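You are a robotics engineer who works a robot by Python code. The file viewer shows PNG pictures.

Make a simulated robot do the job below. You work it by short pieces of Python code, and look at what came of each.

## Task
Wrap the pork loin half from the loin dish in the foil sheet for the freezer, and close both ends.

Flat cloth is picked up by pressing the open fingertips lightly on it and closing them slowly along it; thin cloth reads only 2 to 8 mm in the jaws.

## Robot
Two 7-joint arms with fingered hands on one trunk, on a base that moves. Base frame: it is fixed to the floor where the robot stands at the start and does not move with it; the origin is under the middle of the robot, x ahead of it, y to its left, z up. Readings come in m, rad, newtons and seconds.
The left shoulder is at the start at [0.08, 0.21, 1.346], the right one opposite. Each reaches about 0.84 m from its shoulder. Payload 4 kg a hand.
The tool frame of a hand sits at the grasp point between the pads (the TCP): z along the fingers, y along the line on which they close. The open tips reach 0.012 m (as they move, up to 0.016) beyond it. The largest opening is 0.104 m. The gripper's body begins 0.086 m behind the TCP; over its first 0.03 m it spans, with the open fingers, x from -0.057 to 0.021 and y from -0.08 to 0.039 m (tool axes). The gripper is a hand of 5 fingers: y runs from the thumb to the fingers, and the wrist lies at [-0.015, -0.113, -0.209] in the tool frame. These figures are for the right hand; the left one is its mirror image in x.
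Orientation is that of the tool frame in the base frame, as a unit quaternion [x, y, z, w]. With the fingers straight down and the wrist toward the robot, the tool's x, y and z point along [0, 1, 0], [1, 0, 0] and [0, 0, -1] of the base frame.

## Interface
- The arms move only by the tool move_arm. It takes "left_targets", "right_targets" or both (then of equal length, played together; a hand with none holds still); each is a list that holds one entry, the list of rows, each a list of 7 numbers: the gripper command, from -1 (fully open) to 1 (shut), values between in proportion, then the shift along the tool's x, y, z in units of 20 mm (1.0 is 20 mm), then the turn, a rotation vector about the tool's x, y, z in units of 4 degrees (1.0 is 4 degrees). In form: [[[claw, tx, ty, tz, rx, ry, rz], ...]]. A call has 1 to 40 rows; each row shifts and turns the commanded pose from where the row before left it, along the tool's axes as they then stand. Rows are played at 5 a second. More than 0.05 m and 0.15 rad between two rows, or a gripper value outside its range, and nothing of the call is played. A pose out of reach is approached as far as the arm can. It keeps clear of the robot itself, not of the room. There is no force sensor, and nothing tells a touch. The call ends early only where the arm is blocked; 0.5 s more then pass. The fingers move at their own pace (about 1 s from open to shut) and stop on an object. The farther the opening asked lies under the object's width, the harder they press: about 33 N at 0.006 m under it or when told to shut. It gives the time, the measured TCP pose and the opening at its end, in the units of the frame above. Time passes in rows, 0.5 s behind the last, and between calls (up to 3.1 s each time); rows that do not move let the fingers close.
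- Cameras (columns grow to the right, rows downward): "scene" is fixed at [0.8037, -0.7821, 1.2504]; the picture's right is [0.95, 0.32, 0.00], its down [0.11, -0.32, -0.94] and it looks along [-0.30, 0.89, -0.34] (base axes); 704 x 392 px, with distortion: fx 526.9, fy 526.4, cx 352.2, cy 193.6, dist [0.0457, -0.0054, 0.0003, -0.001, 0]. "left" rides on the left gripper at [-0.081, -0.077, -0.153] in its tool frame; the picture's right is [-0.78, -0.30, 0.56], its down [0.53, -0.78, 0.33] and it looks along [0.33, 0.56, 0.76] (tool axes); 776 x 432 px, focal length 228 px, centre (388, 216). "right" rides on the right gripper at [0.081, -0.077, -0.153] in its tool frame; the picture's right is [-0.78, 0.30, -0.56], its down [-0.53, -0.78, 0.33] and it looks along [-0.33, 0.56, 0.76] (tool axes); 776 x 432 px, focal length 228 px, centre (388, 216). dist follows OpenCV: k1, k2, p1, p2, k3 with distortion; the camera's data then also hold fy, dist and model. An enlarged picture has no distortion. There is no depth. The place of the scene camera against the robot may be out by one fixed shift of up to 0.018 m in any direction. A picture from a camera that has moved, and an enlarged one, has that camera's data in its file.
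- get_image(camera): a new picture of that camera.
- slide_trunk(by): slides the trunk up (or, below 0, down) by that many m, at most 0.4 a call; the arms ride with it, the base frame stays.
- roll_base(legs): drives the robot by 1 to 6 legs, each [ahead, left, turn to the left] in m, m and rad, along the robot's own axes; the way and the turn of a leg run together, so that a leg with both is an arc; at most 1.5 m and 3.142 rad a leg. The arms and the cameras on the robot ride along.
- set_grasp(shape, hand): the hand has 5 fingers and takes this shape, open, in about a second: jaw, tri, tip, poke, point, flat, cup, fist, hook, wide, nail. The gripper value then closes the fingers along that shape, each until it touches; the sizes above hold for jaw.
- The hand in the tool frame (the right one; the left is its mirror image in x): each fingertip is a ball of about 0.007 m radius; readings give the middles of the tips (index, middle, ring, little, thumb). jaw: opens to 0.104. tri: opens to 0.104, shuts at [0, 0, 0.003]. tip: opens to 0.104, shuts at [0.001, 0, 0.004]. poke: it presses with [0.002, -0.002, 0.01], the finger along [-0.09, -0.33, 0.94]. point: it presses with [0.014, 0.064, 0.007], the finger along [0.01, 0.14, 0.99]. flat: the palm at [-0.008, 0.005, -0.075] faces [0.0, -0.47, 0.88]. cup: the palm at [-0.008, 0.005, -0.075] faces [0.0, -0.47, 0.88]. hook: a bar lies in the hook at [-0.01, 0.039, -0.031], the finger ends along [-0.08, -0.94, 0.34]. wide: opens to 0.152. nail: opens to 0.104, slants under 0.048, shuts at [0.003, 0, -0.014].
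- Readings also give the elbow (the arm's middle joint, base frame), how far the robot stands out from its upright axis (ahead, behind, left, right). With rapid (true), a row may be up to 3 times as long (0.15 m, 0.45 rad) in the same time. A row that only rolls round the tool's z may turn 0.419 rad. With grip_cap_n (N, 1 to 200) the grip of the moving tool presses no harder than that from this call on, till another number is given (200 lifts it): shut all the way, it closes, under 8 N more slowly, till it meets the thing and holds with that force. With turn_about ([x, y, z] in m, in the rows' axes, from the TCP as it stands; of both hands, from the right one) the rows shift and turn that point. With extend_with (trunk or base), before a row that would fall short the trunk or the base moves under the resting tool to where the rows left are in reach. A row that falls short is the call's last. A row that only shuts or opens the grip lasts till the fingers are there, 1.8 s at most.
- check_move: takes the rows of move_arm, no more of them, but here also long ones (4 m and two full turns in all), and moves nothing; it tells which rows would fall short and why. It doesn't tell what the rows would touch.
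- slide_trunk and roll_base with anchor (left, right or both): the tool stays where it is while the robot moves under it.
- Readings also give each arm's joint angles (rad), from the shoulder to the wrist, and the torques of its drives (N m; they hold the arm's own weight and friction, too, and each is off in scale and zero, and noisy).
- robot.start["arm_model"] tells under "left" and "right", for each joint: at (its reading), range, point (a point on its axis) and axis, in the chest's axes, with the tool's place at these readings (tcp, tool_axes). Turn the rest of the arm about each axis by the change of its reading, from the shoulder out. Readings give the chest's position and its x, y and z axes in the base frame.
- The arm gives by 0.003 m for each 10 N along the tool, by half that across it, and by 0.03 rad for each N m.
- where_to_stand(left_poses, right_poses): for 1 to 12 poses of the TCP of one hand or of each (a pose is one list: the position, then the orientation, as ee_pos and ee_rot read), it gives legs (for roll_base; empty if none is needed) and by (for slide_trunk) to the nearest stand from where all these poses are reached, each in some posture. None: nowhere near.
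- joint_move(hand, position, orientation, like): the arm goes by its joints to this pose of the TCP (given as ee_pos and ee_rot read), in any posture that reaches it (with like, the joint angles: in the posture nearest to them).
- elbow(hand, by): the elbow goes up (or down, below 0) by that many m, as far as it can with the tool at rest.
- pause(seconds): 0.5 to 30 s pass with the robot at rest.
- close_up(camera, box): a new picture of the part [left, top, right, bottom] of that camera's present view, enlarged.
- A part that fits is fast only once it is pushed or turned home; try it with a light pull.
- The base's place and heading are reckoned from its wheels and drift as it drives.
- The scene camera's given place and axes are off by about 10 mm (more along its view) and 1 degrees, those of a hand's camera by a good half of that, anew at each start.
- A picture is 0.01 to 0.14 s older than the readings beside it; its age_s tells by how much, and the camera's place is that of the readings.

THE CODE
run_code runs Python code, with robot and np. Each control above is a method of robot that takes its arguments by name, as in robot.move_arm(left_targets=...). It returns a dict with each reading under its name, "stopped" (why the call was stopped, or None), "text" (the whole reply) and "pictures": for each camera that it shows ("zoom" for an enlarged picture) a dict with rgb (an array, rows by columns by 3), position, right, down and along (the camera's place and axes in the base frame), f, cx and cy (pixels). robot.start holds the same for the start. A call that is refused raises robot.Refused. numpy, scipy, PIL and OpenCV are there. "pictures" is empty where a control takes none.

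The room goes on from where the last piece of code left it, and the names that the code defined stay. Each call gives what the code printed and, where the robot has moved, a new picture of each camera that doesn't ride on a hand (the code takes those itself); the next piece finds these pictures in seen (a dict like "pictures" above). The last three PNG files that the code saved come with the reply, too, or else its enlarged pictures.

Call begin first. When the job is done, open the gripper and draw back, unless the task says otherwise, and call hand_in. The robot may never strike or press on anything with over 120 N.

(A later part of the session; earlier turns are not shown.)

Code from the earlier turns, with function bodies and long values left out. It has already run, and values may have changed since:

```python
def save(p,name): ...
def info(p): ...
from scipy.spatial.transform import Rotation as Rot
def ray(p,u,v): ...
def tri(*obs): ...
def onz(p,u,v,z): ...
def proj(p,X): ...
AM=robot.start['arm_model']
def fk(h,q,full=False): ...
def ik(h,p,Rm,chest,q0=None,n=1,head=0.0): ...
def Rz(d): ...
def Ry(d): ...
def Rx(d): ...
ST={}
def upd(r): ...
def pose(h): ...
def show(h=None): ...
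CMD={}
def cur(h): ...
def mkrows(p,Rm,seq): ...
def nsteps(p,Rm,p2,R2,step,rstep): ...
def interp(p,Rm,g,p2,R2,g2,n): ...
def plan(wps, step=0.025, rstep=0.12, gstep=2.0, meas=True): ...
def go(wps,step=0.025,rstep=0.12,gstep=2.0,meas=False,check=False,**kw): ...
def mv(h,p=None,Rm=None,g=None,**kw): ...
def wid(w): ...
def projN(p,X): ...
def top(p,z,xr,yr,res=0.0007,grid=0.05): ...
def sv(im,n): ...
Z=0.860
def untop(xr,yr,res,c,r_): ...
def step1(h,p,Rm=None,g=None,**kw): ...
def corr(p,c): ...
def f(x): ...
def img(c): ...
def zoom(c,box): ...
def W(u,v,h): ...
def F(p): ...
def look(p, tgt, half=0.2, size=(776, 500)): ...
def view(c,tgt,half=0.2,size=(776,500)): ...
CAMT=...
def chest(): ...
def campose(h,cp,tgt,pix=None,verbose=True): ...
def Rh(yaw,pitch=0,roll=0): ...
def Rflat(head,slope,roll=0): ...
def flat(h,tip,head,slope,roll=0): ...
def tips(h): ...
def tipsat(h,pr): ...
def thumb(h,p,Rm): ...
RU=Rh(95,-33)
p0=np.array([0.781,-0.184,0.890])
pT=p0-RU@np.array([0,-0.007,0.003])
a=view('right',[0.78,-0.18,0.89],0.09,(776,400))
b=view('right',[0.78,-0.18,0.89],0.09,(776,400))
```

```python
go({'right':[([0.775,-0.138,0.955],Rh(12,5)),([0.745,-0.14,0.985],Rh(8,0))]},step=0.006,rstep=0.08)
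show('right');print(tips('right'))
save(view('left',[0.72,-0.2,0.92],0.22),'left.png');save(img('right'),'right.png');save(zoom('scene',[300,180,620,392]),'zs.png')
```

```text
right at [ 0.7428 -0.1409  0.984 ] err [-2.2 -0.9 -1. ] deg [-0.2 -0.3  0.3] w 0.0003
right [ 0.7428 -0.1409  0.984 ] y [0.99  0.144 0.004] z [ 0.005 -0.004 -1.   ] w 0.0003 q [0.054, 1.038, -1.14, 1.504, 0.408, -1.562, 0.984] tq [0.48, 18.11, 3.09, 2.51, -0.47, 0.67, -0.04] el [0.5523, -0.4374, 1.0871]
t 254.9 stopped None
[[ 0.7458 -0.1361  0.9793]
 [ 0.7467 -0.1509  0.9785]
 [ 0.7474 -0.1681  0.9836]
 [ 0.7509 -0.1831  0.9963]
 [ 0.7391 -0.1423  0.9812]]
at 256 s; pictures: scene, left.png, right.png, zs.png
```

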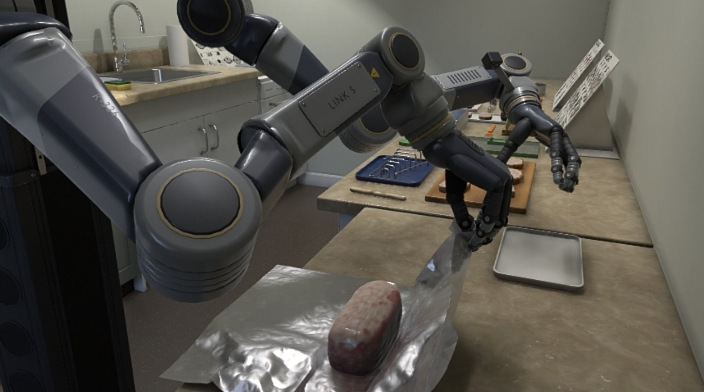

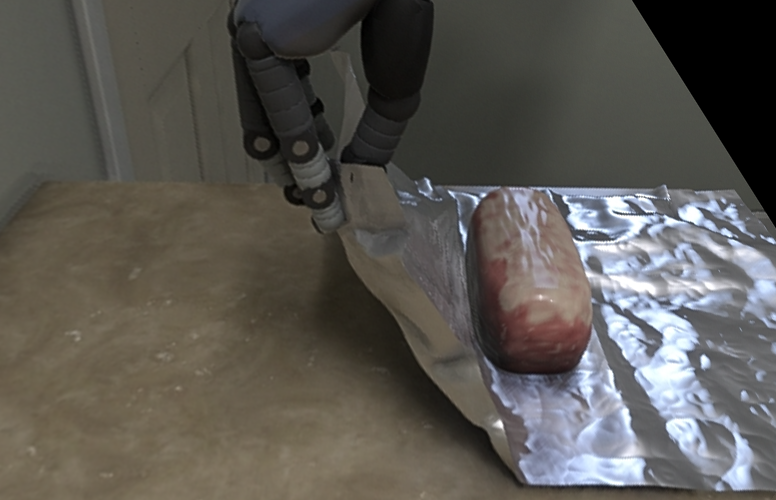

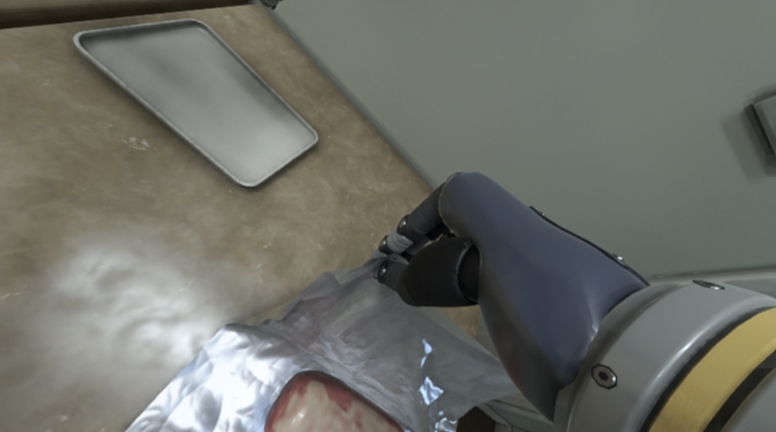

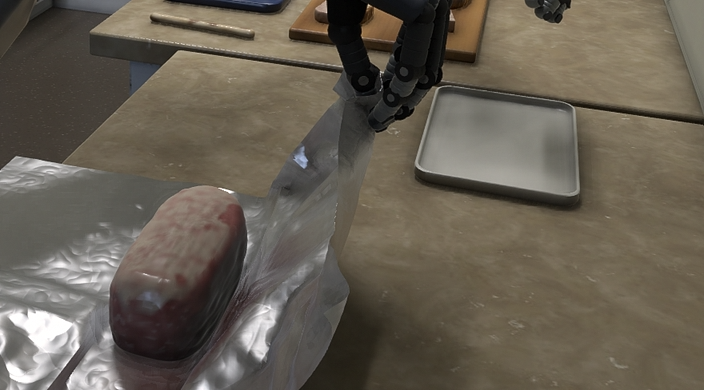

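```python
ws=[([0.705,-0.14,0.998],Rh(4,-3)),([0.665,-0.139,1.002],Rh(0,-8)),([0.628,-0.138,0.995],Rh(0,-14))]
ws2=[([0.60,-0.137,0.978],Rh(0,-20)),([0.583,-0.136,0.952],Rh(0,-24)),([0.577,-0.136,0.93],Rh(0,-25))]
go({'right':ws+ws2},step=0.012,check=True)
go({'right':ws},step=0.007,rstep=0.08)
show('right');print(tips('right'))
save(view('left',[0.64,-0.2,0.92],0.2),'left.png');save(zoom('scene',[200,180,520,392]),'zs.png')
```

```text
every row is in reach
right fingertips at the last pose, as now bent (base frame): [[0.582, -0.134, 0.926], [0.581, -0.148, 0.925], [0.576, -0.165, 0.928], [0.573, -0.181, 0.941], [0.573, -0.139, 0.924]]
right at [ 0.6277 -0.1391  0.9933] err [-0.3 -1.1 -1.7] deg [0.1 0.3 0. ] w 0.0003
right [ 0.6277 -0.1391  0.9933] y [ 0.971 -0.     0.237] z [ 0.237  0.001 -0.971] w 0.0003 q [-0.01, 0.894, -1.389, 1.918, 0.005, -1.923, 1.396] tq [0.65, 12.6, 2.33, 2.95, -0.71, 0.34, -0.04] el [0.529, -0.4281, 1.0555]
t 263.5 stopped None
[[ 0.6323 -0.1348  0.9896]
 [ 0.632  -0.1487  0.9889]
 [ 0.6284 -0.1667  0.9929]
 [ 0.6268 -0.1821  1.0055]
 [ 0.6236 -0.1404  0.9894]]
at 265 s; pictures: scene, left.png, zs.png
```

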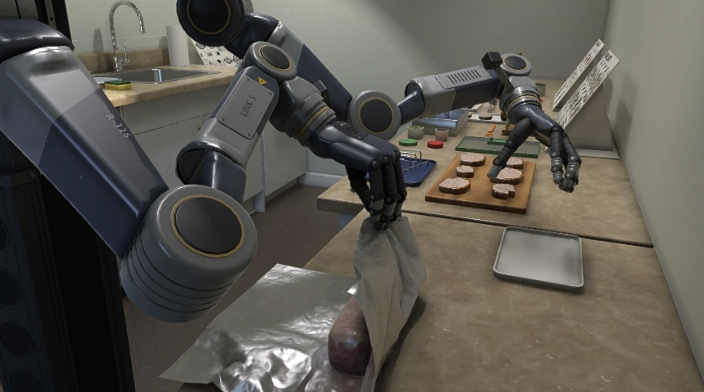

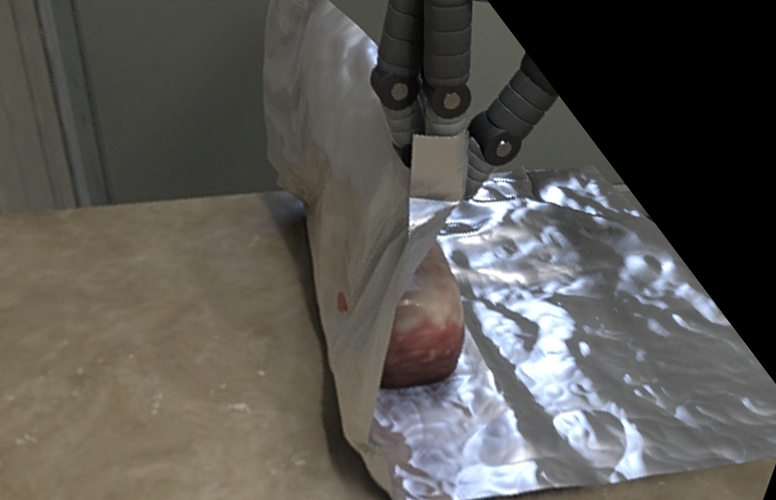

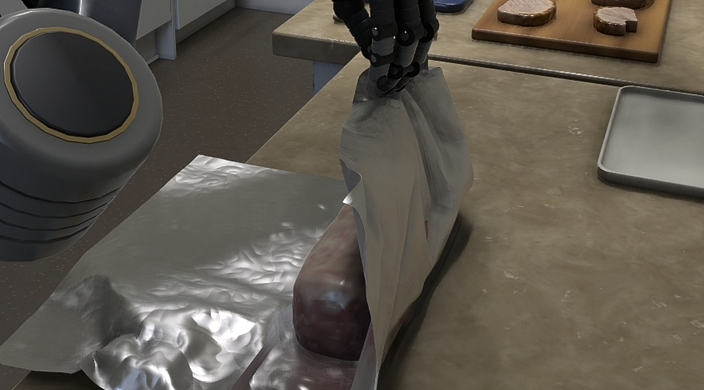

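```python
go({'right':[([0.603,-0.139,0.975],Rh(0,-20)),([0.588,-0.139,0.952],Rh(0,-24))]},step=0.006,rstep=0.08)
show('right');print(tips('right'))
save(view('left',[0.62,-0.2,0.91],0.2),'left.png');save(zoom('scene',[200,180,520,392]),'zs.png')
```

```text
right at [ 0.5857 -0.1414  0.951 ] err [-2.3 -2.4 -1. ] deg [0.1 0.  0.2] w 0.0003
right [ 0.5857 -0.1414  0.951 ] y [0.914 0.002 0.407] z [ 0.407  0.003 -0.914] w 0.0003 q [0.002, 0.78, -1.714, 1.934, -0.307, -1.951, 1.599] tq [0.0, 10.37, 2.17, 3.2, -0.81, -0.01, -0.06] el [0.5113, -0.4287, 1.0367]
t 270.3 stopped None
[[ 0.5915 -0.1375  0.9488]
 [ 0.5892 -0.1518  0.9474]
 [ 0.5865 -0.169   0.9507]
 [ 0.5828 -0.1844  0.9628]
 [ 0.5824 -0.1427  0.9464]]
at 272 s; pictures: scene, left.png, zs.png
```

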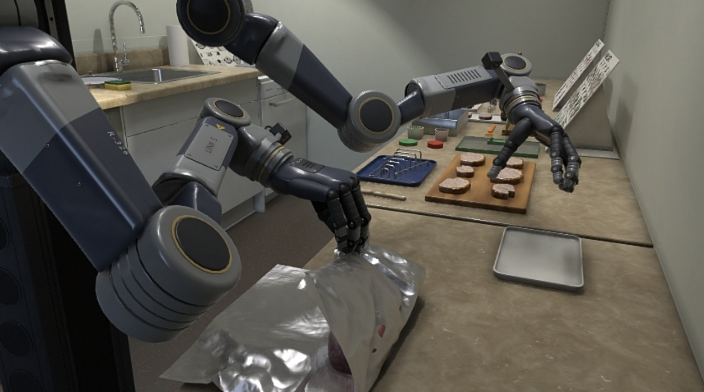

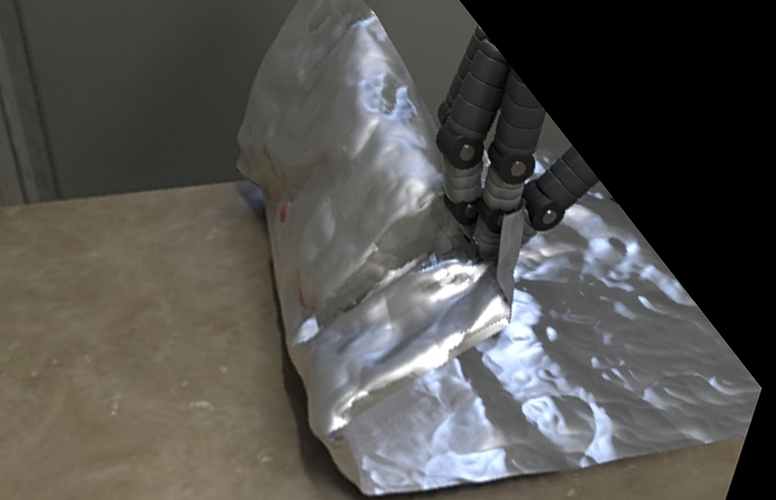

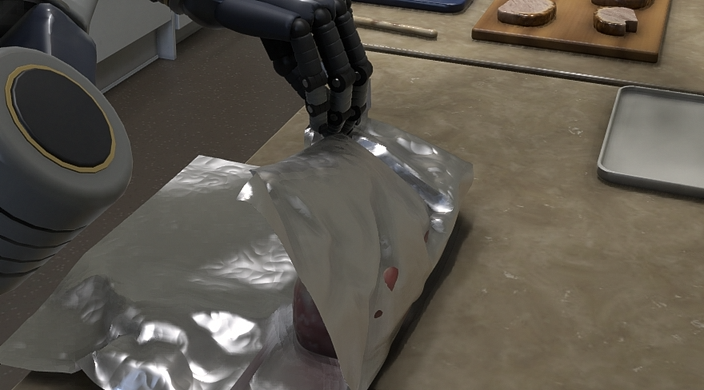

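```python
go({'right':[([0.578,-0.140,0.932],Rh(0,-25)),([0.578,-0.141,0.915],Rh(0,-25))]},step=0.005,rstep=0.08)
show('right');print(tips('right'))
save(view('left',[0.62,-0.2,0.91],0.2),'left.png');save(zoom('scene',[200,180,520,392]),'zs.png');save(img('right'),'right.png')
```

```text
right at [ 0.5759 -0.1436  0.9127] err [-2.1 -2.6 -2.3] deg [-0.2  0.   0.2] w 0.0003
right [ 0.5759 -0.1436  0.9127] y [0.906 0.005 0.422] z [ 0.422 -0.002 -0.906] w 0.0003 q [0.035, 0.728, -1.836, 1.869, -0.375, -1.908, 1.691] tq [0.72, 9.96, 1.86, 3.35, -0.79, -0.08, -0.01] el [0.4977, -0.4375, 1.0259]
t 277.0 stopped None
[[ 0.5817 -0.1397  0.9106]
 [ 0.5795 -0.154   0.9092]
 [ 0.5759 -0.1702  0.9126]
 [ 0.5728 -0.1866  0.9247]
 [ 0.5726 -0.1449  0.9081]]
at 278 s; pictures: scene, left.png, zs.png, right.png
```

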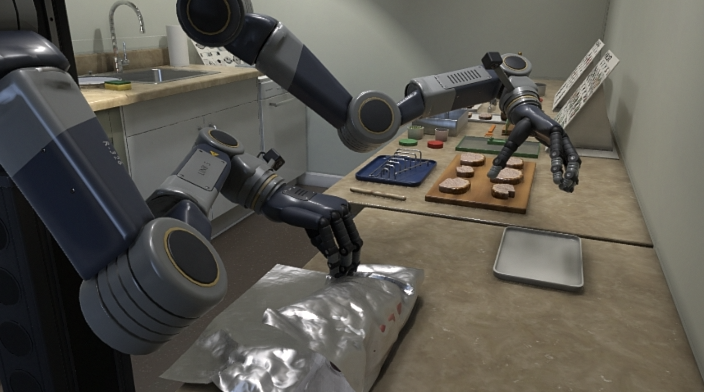

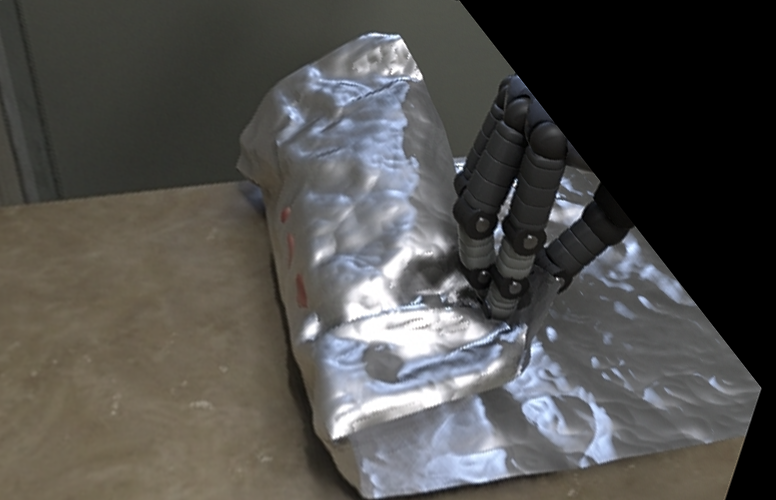

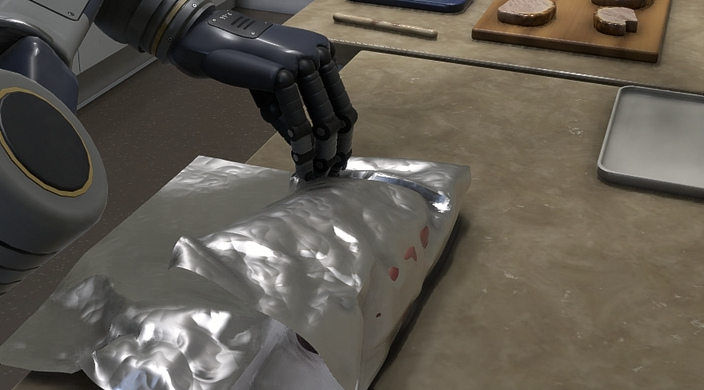

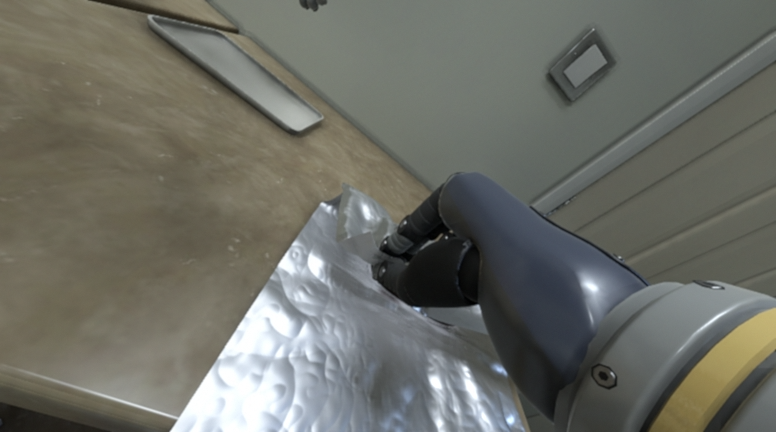

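```python
mv('right',[0.581,-0.142,0.910],Rh(0,-22),step=0.004)
p,Rm=CMD['right']
mv('right',p-Rm[:,1]*0.005,g=wid(0.02),gstep=0.2)
p,Rm=CMD['right']
mv('right',p-Rm[:,2]*0.035,step=0.006)
a=view('left',[0.62,-0.2,0.91],0.2)
go({'right':[([0.56,-0.17,1.0],Rh(5,-5)),([0.56,-0.40,1.02],Rh(30,0,10))]},meas=True)
show('right')
sv(np.vstack([a['rgb'],view('left',[0.62,-0.2,0.91],0.2)['rgb']]),'left.png');save(zoom('scene',[200,180,520,392]),'zs.png');save(view('right',[0.61,-0.23,0.89],0.2),'right.png')
```

```text
right at [ 0.58   -0.1436  0.9085] err [-1.  -1.6 -1.5] deg [-0.  -0.2  0.2] w 0.0003
right at [ 0.5758 -0.1445  0.9062] err [-0.6 -2.5 -1.9] deg [-0.  -0.3  0.2] w 0.0201
right at [ 0.563  -0.1443  0.9393] err [-0.3 -2.3 -1.3] deg [-0.1 -0.3  0.3] w 0.0192
right at [ 0.5585 -0.4     1.0218] err [-1.5  0.   1.8] deg [ 0.2  0.1 -0. ] w 0.0196
right [ 0.5585 -0.4     1.0218] y [0.866 0.499 0.001] z [-0.088  0.154 -0.984] w 0.0196 q [1.052, 0.394, -0.651, 2.295, 0.965, -2.012, -0.164] tq [-0.36, 7.12, 0.51, 2.3, 0.17, 1.13, -0.02] el [0.3351, -0.4989, 0.962]
t 289.7 stopped None
at 292 s; pictures: scene, left.png, zs.png, right.png
```

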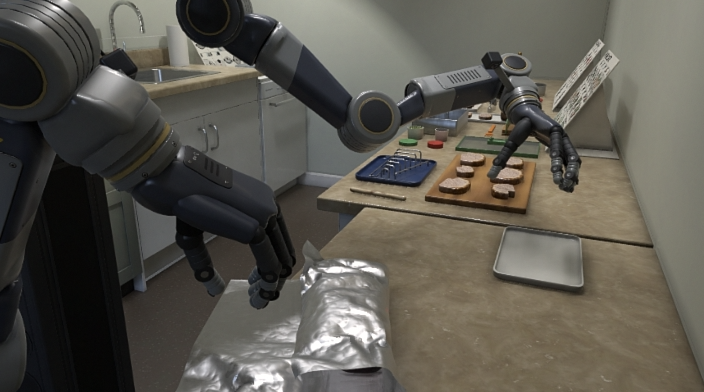

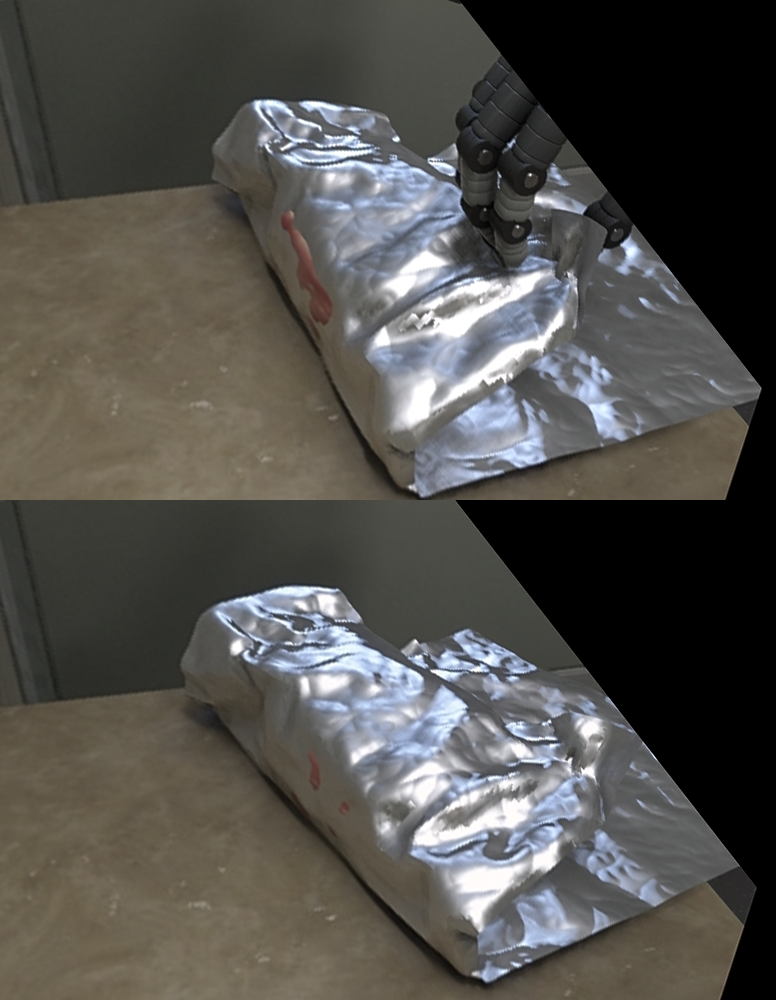

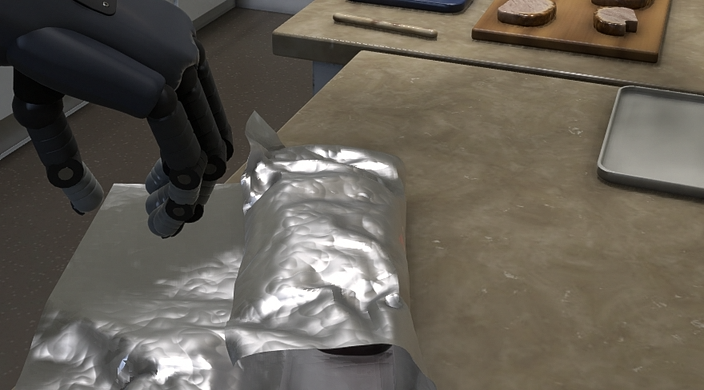

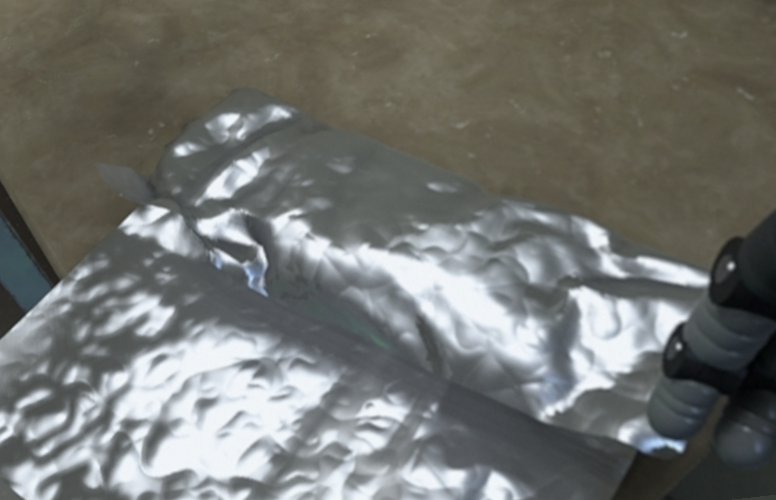

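```python
mv('right',[0.62,-0.56,0.96],Rh(35,0,28),g=-1,meas=True)
VRa=view('right',[0.58,-0.30,0.88],0.2)
VLa=view('left',[0.58,-0.18,0.88],0.22)
mv('left',[0.64,-0.12,1.10],Rh(-10),meas=True)
L=img('left');sv(np.hstack([top(L,Z,(0.36,0.76),(-0.44,-0.02),0.0008),top(L,0.91,(0.36,0.76),(-0.44,-0.02),0.0008)]),'a.png')
save(VRa,'right.png');save(VLa,'left.png');show()
```

```text
right at [ 0.6195 -0.5608  0.9574] err [-0.5 -0.8 -2.6] deg [-0.2  0.1 -0.5] w 0.0984
left at [ 0.6399 -0.1216  1.1002] err [-0.1 -1.6  0.2] deg [ 0.3 -0.2  0.2] w 0.0973
left [ 0.6399 -0.1216  1.1002] y [ 0.985 -0.171  0.002] z [ 0.003  0.005 -1.   ] w 0.0973 q [0.429, 1.14, -0.962, 2.126, 0.745, -2.014, 0.935] tq [0.27, 13.35, 3.2, 0.09, -0.77, 0.49, 0.01] el [0.5345, 0.1379, 1.1101]
right [ 0.6203 -0.5618  0.9562] y [ 0.824  0.567 -0.003] z [-0.267  0.384 -0.884] w 0.0984 q [1.342, 0.796, -0.878, 1.384, 1.431, -1.805, -0.625] tq [0.34, 15.47, 2.42, 3.88, 0.67, 0.38, -0.14] el [0.3275, -0.6093, 1.0263]
t 301.0 stopped None
at 301 s; pictures: scene, a.png, right.png, left.png
```

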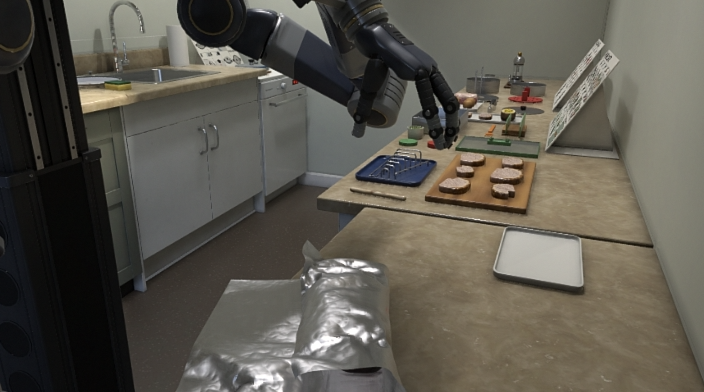

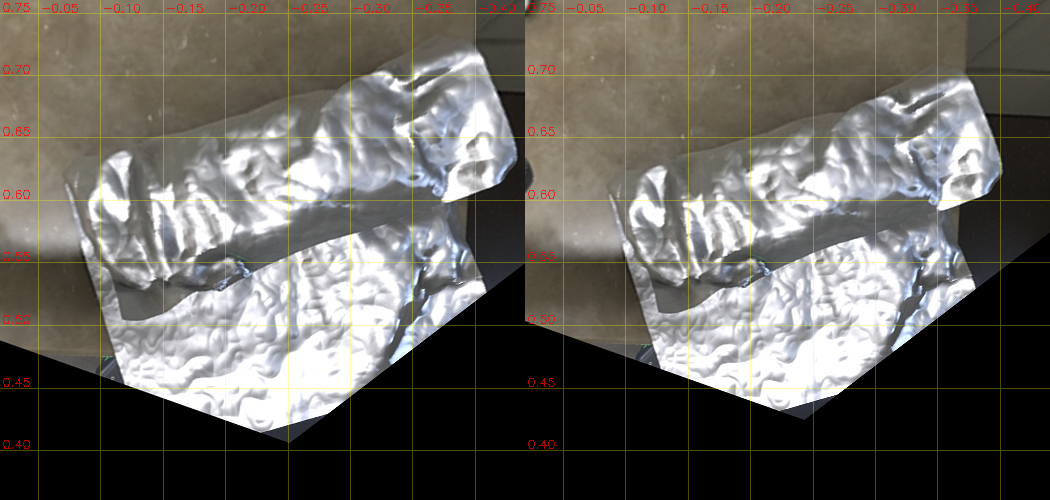

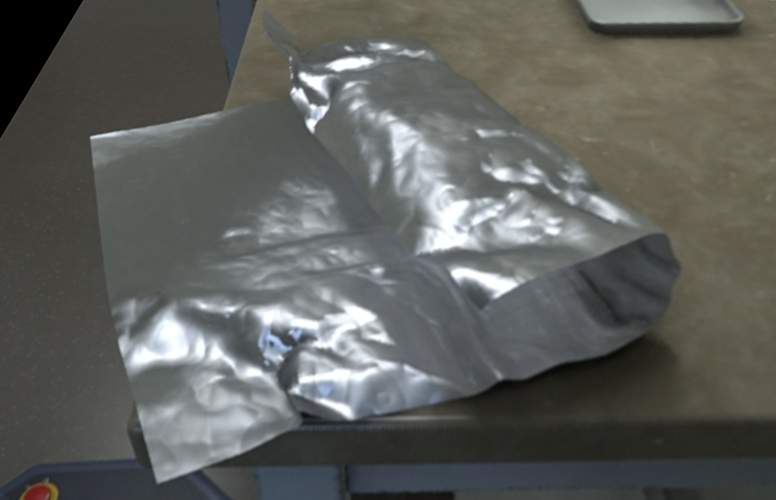

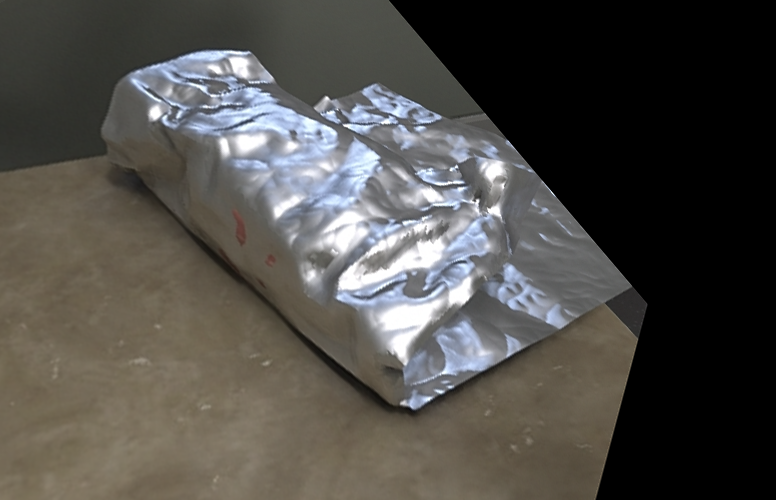

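```python
S=img('scene')
print('NL',tri((VRa,91,137),(S,231,279)))
print('NR',tri((VRa,157,483),(VLa,377,83)))
print('right end: far bulge',tri((VRa,680,266),(VLa,106,135)),'top',tri((VRa,660,233),(VLa,122,78)),'corner',tri((VRa,482,309),(VLa,273,82)))
print('left end',onz(VLa,415,410,Z+.001),'lip',tri((VRa,266,12),(S,307,240)))
YAW=13;C=np.array([0.615,-0.235,Z]);RY=Rz(YAW)
path=[(W(-0.205,0,0.0),Rh(13,-35)),(W(-0.15,0,0.1),Rh(13,-20)),(W(-0.035,0,0.165),Rh(13,0)),(W(0.05,0,0.13),Rh(13,15)),(W(0.075,0,0.05),Rh(13,20))]
for ch in [(0.07,-0.2,1.247),(0.07,-0.2,1.346),(0.02,-0.15,1.30),(0.05,-0.12,1.30),(0.12,-0.15,1.346)]:
    q=AM['right']['at'];print(ch)
    for p,Rm in path:
        e,q=ik('right',p,Rm,ch,q);print('  ',round(e,4),q.round(2))
```

```text
NL (array([ 0.3895, -0.1445,  0.8628]), [0.0006, 0.0006])
NR (array([ 0.4832, -0.4227,  0.8639]), [0.0037, 0.0037])
right end: far bulge (array([ 0.711 , -0.345 ,  0.8997]), [0.0013, 0.0013]) top (array([ 0.6916, -0.3579,  0.9304]), [0.0003, 0.0003]) corner (array([ 0.6024, -0.3699,  0.9056]), [0.013, 0.013])
left end [ 0.6087 -0.0795  0.861 ] lip (array([ 0.5147, -0.1391,  0.9438]), [0.0004, 0.0004])
(0.07, -0.2, 1.247)
   0.0 [ 0.04 -0.76 -0.28  1.98  0.21  0.01 -0.41]
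   0.0 [ 0.14 -0.25 -0.57  2.27 -0.26 -1.07  0.12]
   0.0 [-0.1   0.68 -0.36  1.76  0.09 -1.77  0.27]
   0.0 [-0.18  0.99 -0.3   1.08  0.19 -1.67  0.22]
   0.0 [-0.22  1.03 -0.29  0.72  0.2  -1.44  0.18]
(0.07, -0.2, 1.346)
   0.0 [-0.07 -0.61 -0.22  1.59  0.24  0.27 -0.34]
   0.0 [ 0.28 -0.45 -0.54  2.01 -0.19 -0.63 -0.04]
   0.0 [-0.02  0.45 -0.45  1.69  0.03 -1.47  0.27]
   0.0 [-0.15  0.85 -0.37  0.99  0.19 -1.43  0.24]
   0.0 [-0.24  0.99 -0.34  0.47  0.24 -1.15  0.18]
(0.02, -0.15, 1.3)
   0.0 [-0.32 -0.55  0.08  1.75  0.31  0.05 -0.26]
   0.0 [-0.27 -0.19  0.08  2.06  0.05 -0.88 -0.04]
   0.0 [-0.24  0.6   0.06  1.6  -0.01 -1.55 -0.04]
   0.0 [-0.23  1.01  0.04  0.83 -0.03 -1.45 -0.03]
   0.0 [-0.21  1.21  0.04  0.19 -0.03 -1.1  -0.02]
(0.05, -0.12, 1.3)
   0.0 [-0.45 -0.68  0.18  1.79  0.28  0.14 -0.14]
   0.0 [-0.41 -0.34  0.29  2.15  0.17 -0.83 -0.08]
   0.0 [-0.3   0.52  0.22  1.74 -0.02 -1.61 -0.16]
   0.0 [-0.25  0.89  0.18  1.05 -0.09 -1.55 -0.13]
   0.0 [-0.22  0.99  0.17  0.61 -0.11 -1.3  -0.11]
(0.12, -0.15, 1.346)
   0.0 [-0.26 -0.77 -0.04  1.64  0.18  0.4  -0.17]
   0.0 [-0.07 -0.64 -0.13  2.14  0.   -0.51 -0.1 ]
   0.0 [-0.15  0.23 -0.14  1.93 -0.01 -1.52  0.07]
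   0.0 [-0.18  0.63 -0.12  1.33  0.05 -1.57  0.07]
   0.0 [-0.2   0.7  -0.12  0.94  0.06 -1.34  0.06]
at 303 s; pictures: none, as the robot has not moved
```

```python
def jm(h,p,Rm,like=None):
    e,q=ik(h,p,Rm,chest(),like if like is not None else AM[h]['at'],head=np.arctan2(ST['chest axes'][0][1],ST['chest axes'][0][0]))
    print('ik',round(e,4),q.round(2))
    r=upd(robot.joint_move(hand=h,position=list(map(float,p)),orientation=Rot.from_matrix(Rm).as_quat().tolist(),like=q.tolist()));CMD.pop(h,None);show(h);return r
r=upd(robot.slide_trunk(by=0.06));print(r['stopped'])
r=upd(robot.roll_base(legs=[[-0.14,0,0]]));print(r['stopped'],chest());CMD.clear()
YAW=17;C=np.array([0.622,-0.226,Z]);RY=Rz(YAW)
o=campose('left',[0.50,0.16,1.14],W(-0.06,0,0.06))
```

```text
None
None [ 0.0788 -0.1985  1.3045]
1.7 255 [0.5254 0.0843 0.9682] y [ 0.96 -0.14 -0.25] z [-0.26 -0.76 -0.59] [ 1.05  0.51 -0.54  1.31  1.17 -1.7  -0.07]
1.7 240 [0.4959 0.0793 0.9686] y [ 0.89 -0.03 -0.45] z [-0.29 -0.82 -0.5 ] [ 1.1   0.45 -0.56  1.41  1.09 -1.8   0.18]
1.9 270 [0.5546 0.0854 0.9746] y [ 0.97 -0.25 -0.03] z [-0.21 -0.71 -0.67] [ 0.98  0.57 -0.51  1.23  1.25 -1.63 -0.33]
at 309 s; pictures: scene
```

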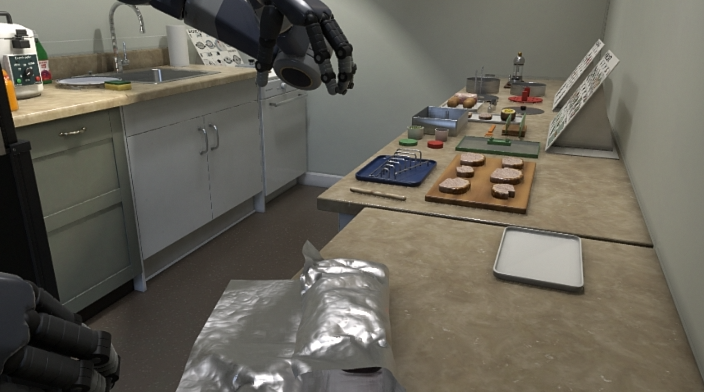

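```python
o=campose('left',[0.47,0.14,1.13],W(-0.05,0,0.06),pix=(540,200),verbose=False)
for t in o:
    print(round(t[0],2),t[1],t[2],'rightz',round((t[3]@CAMT['left'][1])[2],2),t[4].round(2))
t=min(o,key=lambda t:t[0]+3*abs((t[3]@CAMT['left'][1])[2]));LV=(t[2],t[3])
jm('left',*LV)
RN=Rh(18,-30)
jm('right',np.array([0.40,-0.33,0.97]),RN,like=[0,-0.5,-0.2,2.0,0.1,-0.5,-0.2])
mv('right',g=wid(0.05),meas=True)
print(ST['right_fingertips'])
save(view('left',W(-0.07,0,0.05),0.27),'left.png');save(img('right'),'right.png')
```

```text
1.59 255 [0.4804 0.0578 0.9596] rightz 0.44 [ 1.13  0.26 -0.49  1.59  0.99 -1.77  0.22]
1.69 270 [0.5088 0.0651 0.9603] rightz 0.35 [ 1.1   0.32 -0.51  1.5   1.09 -1.66 -0.02]
1.86 285 [0.537  0.0688 0.9677] rightz 0.23 [ 1.05  0.39 -0.5   1.41  1.19 -1.58 -0.26]
1.98 240 [0.4537 0.0471 0.9657] rightz 0.47 [ 1.13  0.2  -0.45  1.68  0.92 -1.89  0.47]
2.05 300 [0.563  0.0684 0.9813] rightz 0.07 [ 0.98  0.45 -0.47  1.34  1.28 -1.53 -0.5 ]
2.24 315 [0.5851 0.0641 1.0001] rightz -0.12 [ 0.91  0.51 -0.43  1.29  1.37 -1.52 -0.73]
2.33 225 [0.4305 0.034  0.978 ] rightz 0.46 [ 1.34  0.19 -0.68  1.77  0.93 -1.99  0.77]
2.43 330 [0.6018 0.0561 1.0228] rightz -0.31 [ 0.84  0.55 -0.38  1.26  1.44 -1.53 -0.96]
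2.57 210 [0.4125 0.0192 0.9958] rightz 0.4 [ 1.73  0.29 -1.18  1.85  1.09 -1.99  1.16]
2.6 345 [0.612 0.045 1.048] rightz -0.5 [ 0.78  0.59 -0.33  1.25  1.51 -1.56 -1.17]
2.72 195 [0.4008 0.0038 1.0179] rightz 0.29 [ 1.8   0.4  -1.33  1.91  1.26 -1.99  1.55]
2.78 0 [0.6149 0.0315 1.074 ] rightz -0.67 [ 0.85  0.65 -0.49  1.26  1.66 -1.54 -1.36]
2.87 180 [ 0.3962 -0.0112  1.0428] rightz 0.15 [ 1.75  0.49 -1.35  1.96  1.42 -1.99  1.93]
2.99 15 [0.6103 0.0165 1.0988] rightz -0.81 [ 0.95  0.73 -0.71  1.3   1.85 -1.49 -1.57]
3.16 30 [0.5986 0.0011 1.1209] rightz -0.92 [ 0.97  0.76 -0.77  1.36  1.92 -1.52 -1.76]
3.27 45 [ 0.5805 -0.0136  1.1387] rightz -0.98 [ 0.93  0.73 -0.69  1.43  1.91 -1.61 -1.93]
ik 0.0 [ 0.32  0.45  0.49  1.34  0.91 -1.79 -0.63]
left [0.5627 0.0688 0.9813] y [ 0.95  -0.248  0.191] z [-0.038 -0.696 -0.717] w 0.0973 q [0.356, 0.44, 0.449, 1.356, 0.934, -1.784, -0.616] tq [-0.02, 14.57, -0.84, 4.66, 1.65, 0.08, 0.02] el [0.2655, 0.0445, 1.0243]
t 313.6 stopped None
ik 0.0 [-0.34 -0.89  0.09  2.27  0.26 -0.22 -0.2 ]
right [ 0.4004 -0.3294  0.9694] y [0.826 0.263 0.498] z [ 0.474  0.154 -0.867] w 0.0984 q [-0.323, -0.894, 0.08, 2.269, 0.295, -0.215, -0.244] tq [0.94, -4.21, -0.75, 6.86, 0.02, 1.57, -0.1] el [-0.0763, -0.484, 1.1327]
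t 317.7 stopped None
right at [ 0.4005 -0.3295  0.9708] err [ 0.1 -0.1  1.4] deg [ 0.1 -0.1  0. ] w 0.0504
[[0.0059, 0.032, 0.0046], [-0.0112, 0.0326, 0.004], [-0.0281, 0.0333, 0.0013], [-0.0426, 0.035, -0.0118], [0.0004, -0.033, 0.0036]]
at 321 s; pictures: scene, left.png, right.png
```

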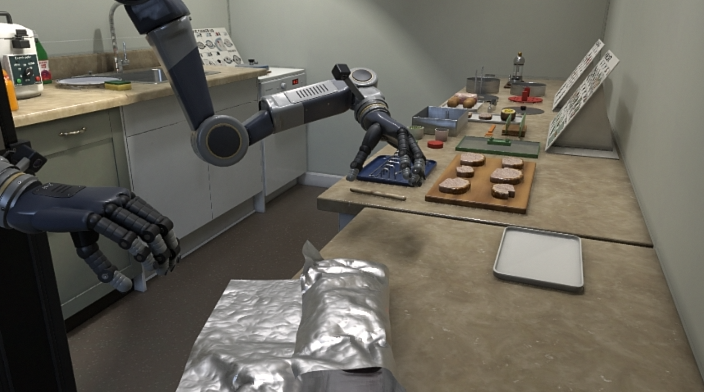

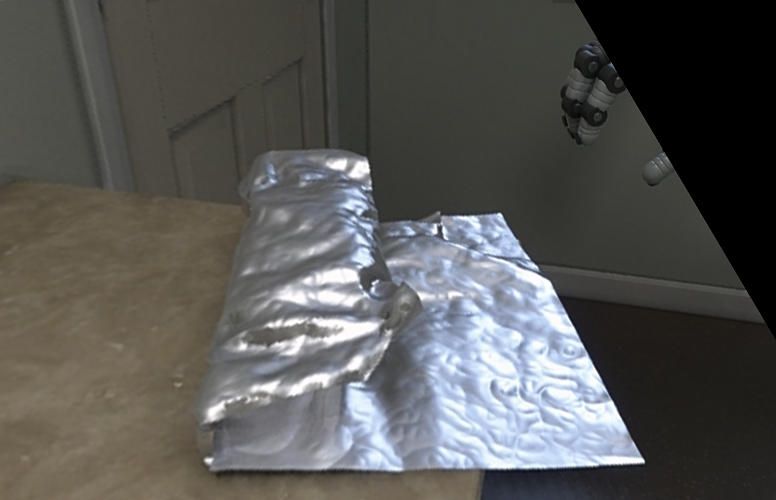

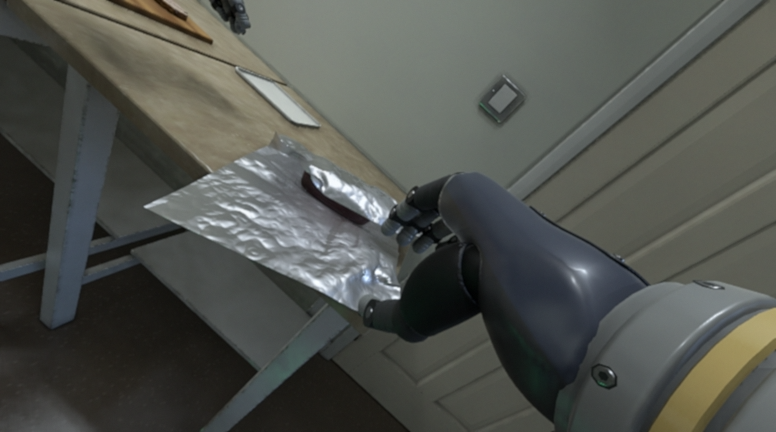

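```python
VRa=view('right',W(-0.08,0,0.02),0.19);VLa=view('left',W(-0.07,0,0.04),0.19)
save(VRa,'right.png');save(VLa,'left.png')
```

```text
at 324 s; pictures: right.png, left.png
```

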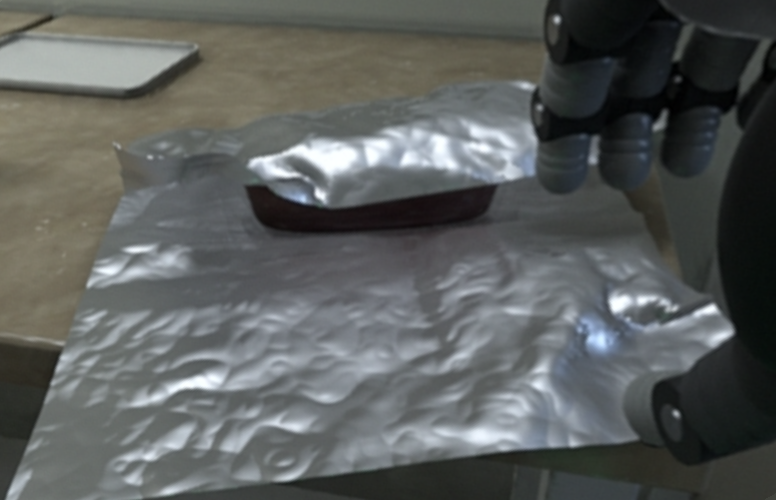

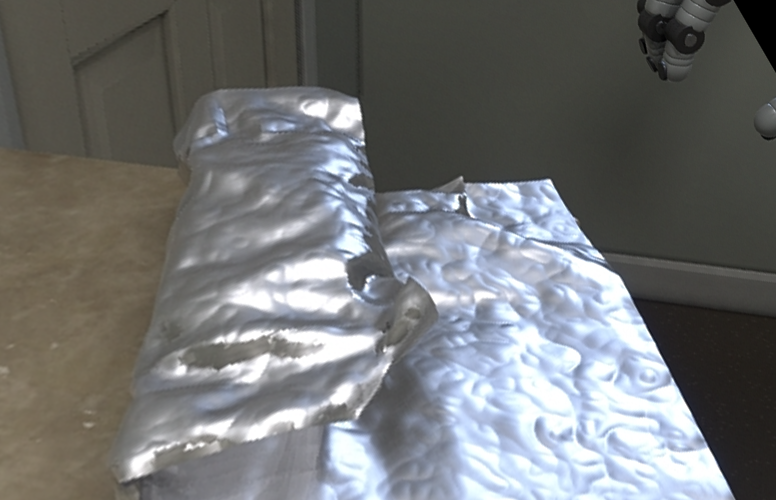

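```python
for n,q,z in [('loin bottom L',(275,231),.863),('loin bottom mid',(380,230),.863),('loin bottom R',(470,221),.863),('loin L end',(247,188),.885),('loin R end',(496,186),.885),('edge',(640,442),.864),('edge',(400,470),.864),('edge',(200,497),.864),('left edge',(65,345),.862),('left edge',(118,200),.862),('right edge',(660,250),.865)]:
    p=onz(VRa,*q,z);print(n,p,F(p))
for q in [(730,497),(670,380),(620,275),(550,180)]:
    p=onz(VLa,*q,.864);print('L edge',p,F(p))
```

```text
loin bottom L [ 0.5831 -0.1792  0.863 ] [-0.0235  0.0562  0.003 ]
loin bottom mid [ 0.5939 -0.2368  0.863 ] [-0.0301 -0.0021  0.003 ]
loin bottom R [ 0.6126 -0.2858  0.863 ] [-0.0265 -0.0544  0.003 ]
loin L end [ 0.59   -0.1628  0.885 ] [-0.0121  0.0698  0.025 ]
loin R end [ 0.6152 -0.2988  0.885 ] [-0.0278 -0.0676  0.025 ]
edge [ 0.4511 -0.3598  0.864 ] [-0.2025 -0.078   0.004 ]
edge [ 0.4233 -0.274   0.864 ] [-0.2041  0.0122  0.004 ]
edge [ 0.4003 -0.2084  0.864 ] [-0.2069  0.0816  0.004 ]
left edge [ 0.4714 -0.1169  0.862 ] [-0.1122  0.1484  0.002 ]
left edge [ 0.6058 -0.0736  0.862 ] [0.0291 0.1505 0.002 ]
right edge [ 0.5936 -0.3874  0.865 ] [-0.0744 -0.146   0.005 ]
L edge [ 0.3974 -0.1491  0.864 ] [-0.1923  0.1392  0.004 ]
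L edge [ 0.4172 -0.2195  0.864 ] [-0.194   0.0661  0.004 ]
L edge [ 0.4399 -0.308   0.864 ] [-0.1981 -0.0252  0.004 ]
L edge [ 0.4851 -0.4191  0.864 ] [-0.1873 -0.1446  0.004 ]
at 324 s; pictures: none, as the robot has not moved
```

```python
RN=Rh(18,-40)
ws=[thumb('right',W(-0.24,0.003,0.03),RN),thumb('right',W(-0.228,0.003,-0.02),RN)]
go({'right':ws},meas=True,step=0.015)
go({'right':[thumb('right',W(-0.186,0.003,-0.018),RN),thumb('right',W(-0.184,0.003,-0.003),RN)]},meas=True,step=0.006)
show('right');print([F(t) for t in tips('right')])
save(view('left',W(-0.18,0,0.01),0.10),'left.png');save(view('right',W(-0.18,0,0.01),0.09),'right.png')
```

```text
right at [ 0.4246 -0.2843  0.8628] err [-0.5 -1.2 -1.2] deg [-0.3 -0.   0.1] w 0.0504
right at [ 0.4664 -0.2695  0.883 ] err [-0.7  0.7  2. ] deg [-0.2 -0.2  0.1] w 0.0504
right [ 0.4664 -0.2695  0.883 ] y [0.726 0.241 0.644] z [ 0.613  0.196 -0.765] w 0.0504 q [-0.257, -0.546, -0.101, 1.747, 0.239, 0.15, -0.286] tq [0.82, -0.07, -1.13, 6.4, -0.05, 1.68, -0.07] el [-0.0115, -0.4537, 1.0586]
t 331.2 stopped None
[array([-0.1342,  0.0104,  0.0401]), array([-0.1338, -0.0067,  0.041 ]), array([-0.1347, -0.0236,  0.0436]), array([-0.1415, -0.0382,  0.0548]), array([-0.1845,  0.0037, -0.001 ])]
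at 333 s; pictures: scene, left.png, right.png
```

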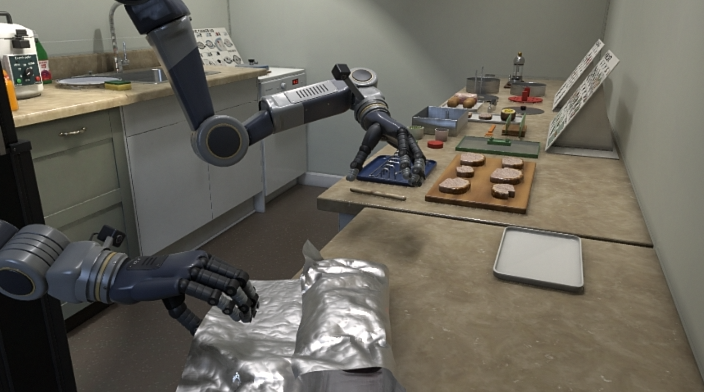

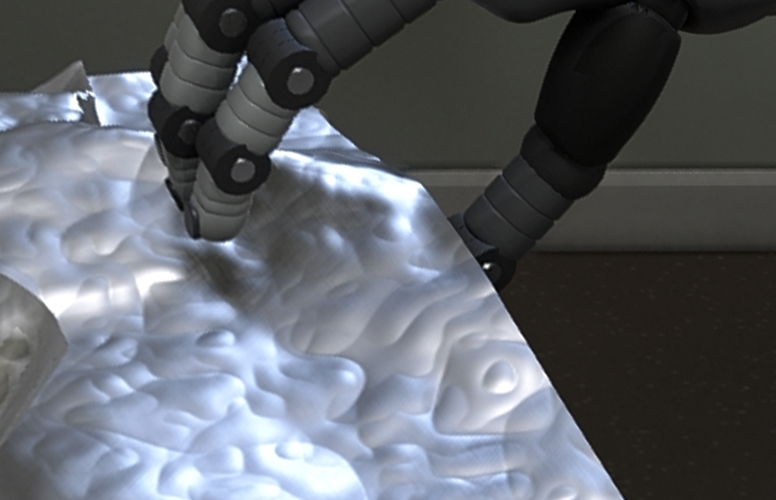

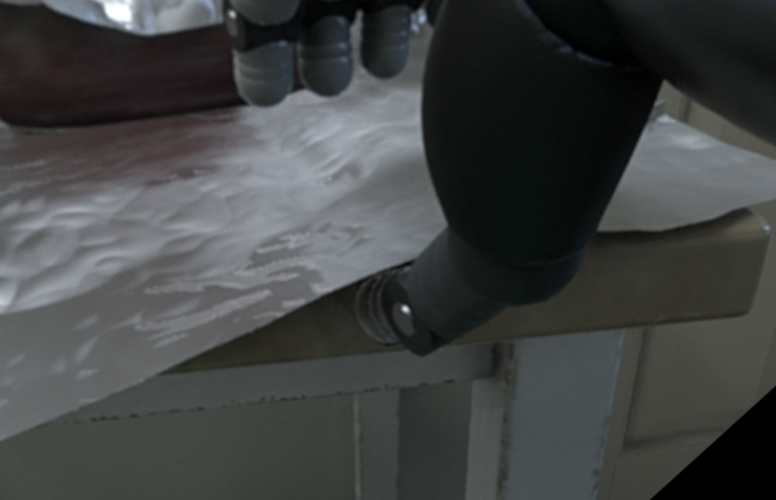

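```python
RN=Rh(18,-55)
go({'right':[thumb('right',W(-0.178,0.003,0.014),RN)]},meas=True,step=0.006,rstep=0.06)
p0=W(-0.178,0.003,0.014);pT=p0-RN@np.array([0,-0.007,0.003])
mv('right',pT,RN,g=1,gstep=0.2,grip_cap_n=15)
upd(robot.pause(seconds=0.5))
print([F(t) for t in tips('right')])
a=view('left',W(-0.17,0,0.02),0.10,(776,400))
def arc(c,r,deg): return W(c[0]+r*np.cos(np.radians(deg)),0.003,c[1]+r*np.sin(np.radians(deg)))
def pinchpose(p,Rm): return (np.array(p)-Rm@np.array([0,0,0.004]),Rm)
ws=[pinchpose(arc((-0.03,0.003),0.146,a_),Rh(17,pt)) for a_,pt in [(165,-55),(150,-48),(135,-38)]]
go({'right':ws},step=0.007,rstep=0.06)
show('right');print([F(t) for t in tips('right')])
save(a,'a.png');save(view('left',W(-0.06,0,0.06),0.2),'left.png');save(img('right'),'right.png')
```

```text
right at [ 0.4661 -0.2715  0.9015] err [-0.1 -0.9 -1.6] deg [ 0.2 -0.1  0.1] w 0.0504
right at [ 0.4525 -0.2757  0.8809] err [ 0.1 -1.  -0.6] deg [0.2 0.1 0.2] w 0.008
[array([-0.1697,  0.0099,  0.0199]), array([-0.1715, -0.0099,  0.0181]), array([-0.1759, -0.0262,  0.0196]), array([-0.1843, -0.0412,  0.0289]), array([-0.178 ,  0.0017,  0.0118])]
right at [ 0.4919 -0.2625  0.9673] err [ 0.5  0.3 -2.1] deg [0.  0.2 0.1] w 0.0
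right [ 0.4919 -0.2625  0.9673] y [0.755 0.232 0.613] z [ 0.586  0.181 -0.79 ] w 0.0 q [0.054, -0.518, -0.309, 2.037, 0.169, -0.244, -0.33] tq [-0.31, -1.17, -1.27, 7.06, 0.16, 1.87, -0.04] el [-0.007, -0.4062, 1.0518]
t 342.8 stopped None
[array([-0.129 ,  0.0103,  0.1055]), array([-0.1305, -0.0076,  0.1052]), array([-0.135 , -0.0251,  0.1065]), array([-0.1405, -0.0399,  0.1181]), array([-0.1368,  0.0031,  0.1008])]
at 344 s; pictures: scene, a.png, left.png, right.png
```

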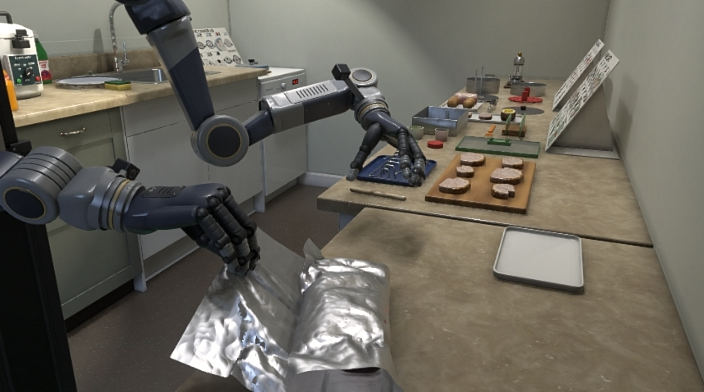

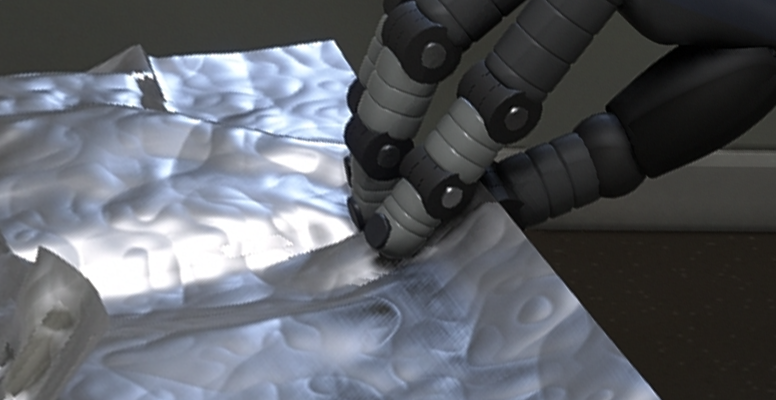

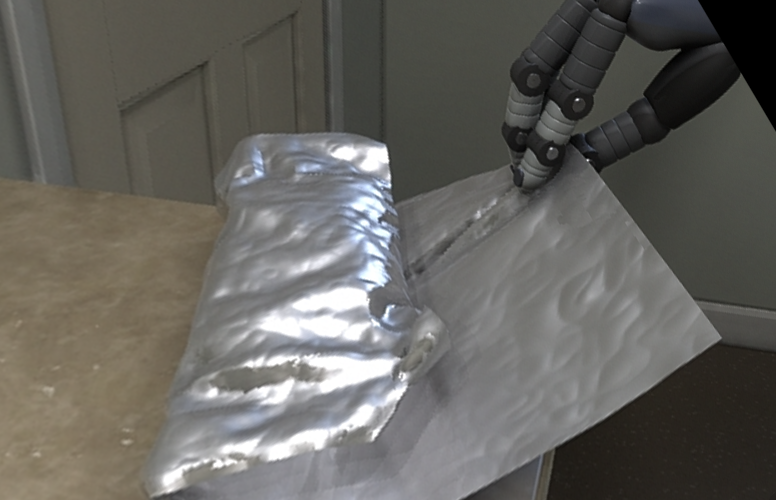

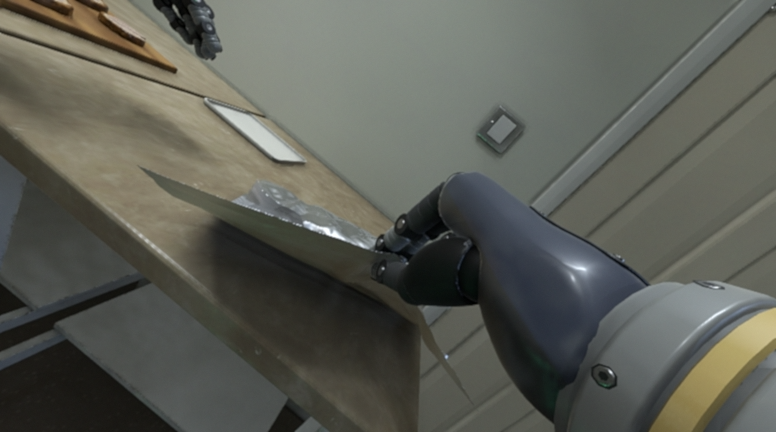

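```python
ws=[pinchpose(arc((-0.03,0.003),0.147,a_),Rh(17,pt)) for a_,pt in [(120,-28),(105,-16),(92,-4)]]
go({'right':ws},step=0.007,rstep=0.06)
show('right');print([F(t) for t in tips('right')])
save(view('left',W(-0.02,0,0.07),0.2),'left.png');save(img('right'),'right.png')
```

```text
right at [ 0.589  -0.2353  1.0127] err [ 1.7 -1.8 -1.2] deg [0.3 0.4 0.5] w 0.0
right [ 0.589  -0.2353  1.0127] y [0.952 0.3   0.064] z [ 0.059  0.026 -0.998] w 0.0 q [0.161, 0.501, -0.674, 1.784, 0.141, -1.477, 0.3] tq [0.13, 12.66, 1.04, 5.51, -0.21, 1.3, -0.03] el [0.2866, -0.4389, 1.0351]
t 350.0 stopped None
[array([-0.0303,  0.008 ,  0.1478]), array([-0.0316, -0.0099,  0.1484]), array([-0.0344, -0.0274,  0.1519]), array([-0.0324, -0.0423,  0.1644]), array([-0.0392,  0.0006,  0.1498])]
at 351 s; pictures: scene, left.png, right.png
```

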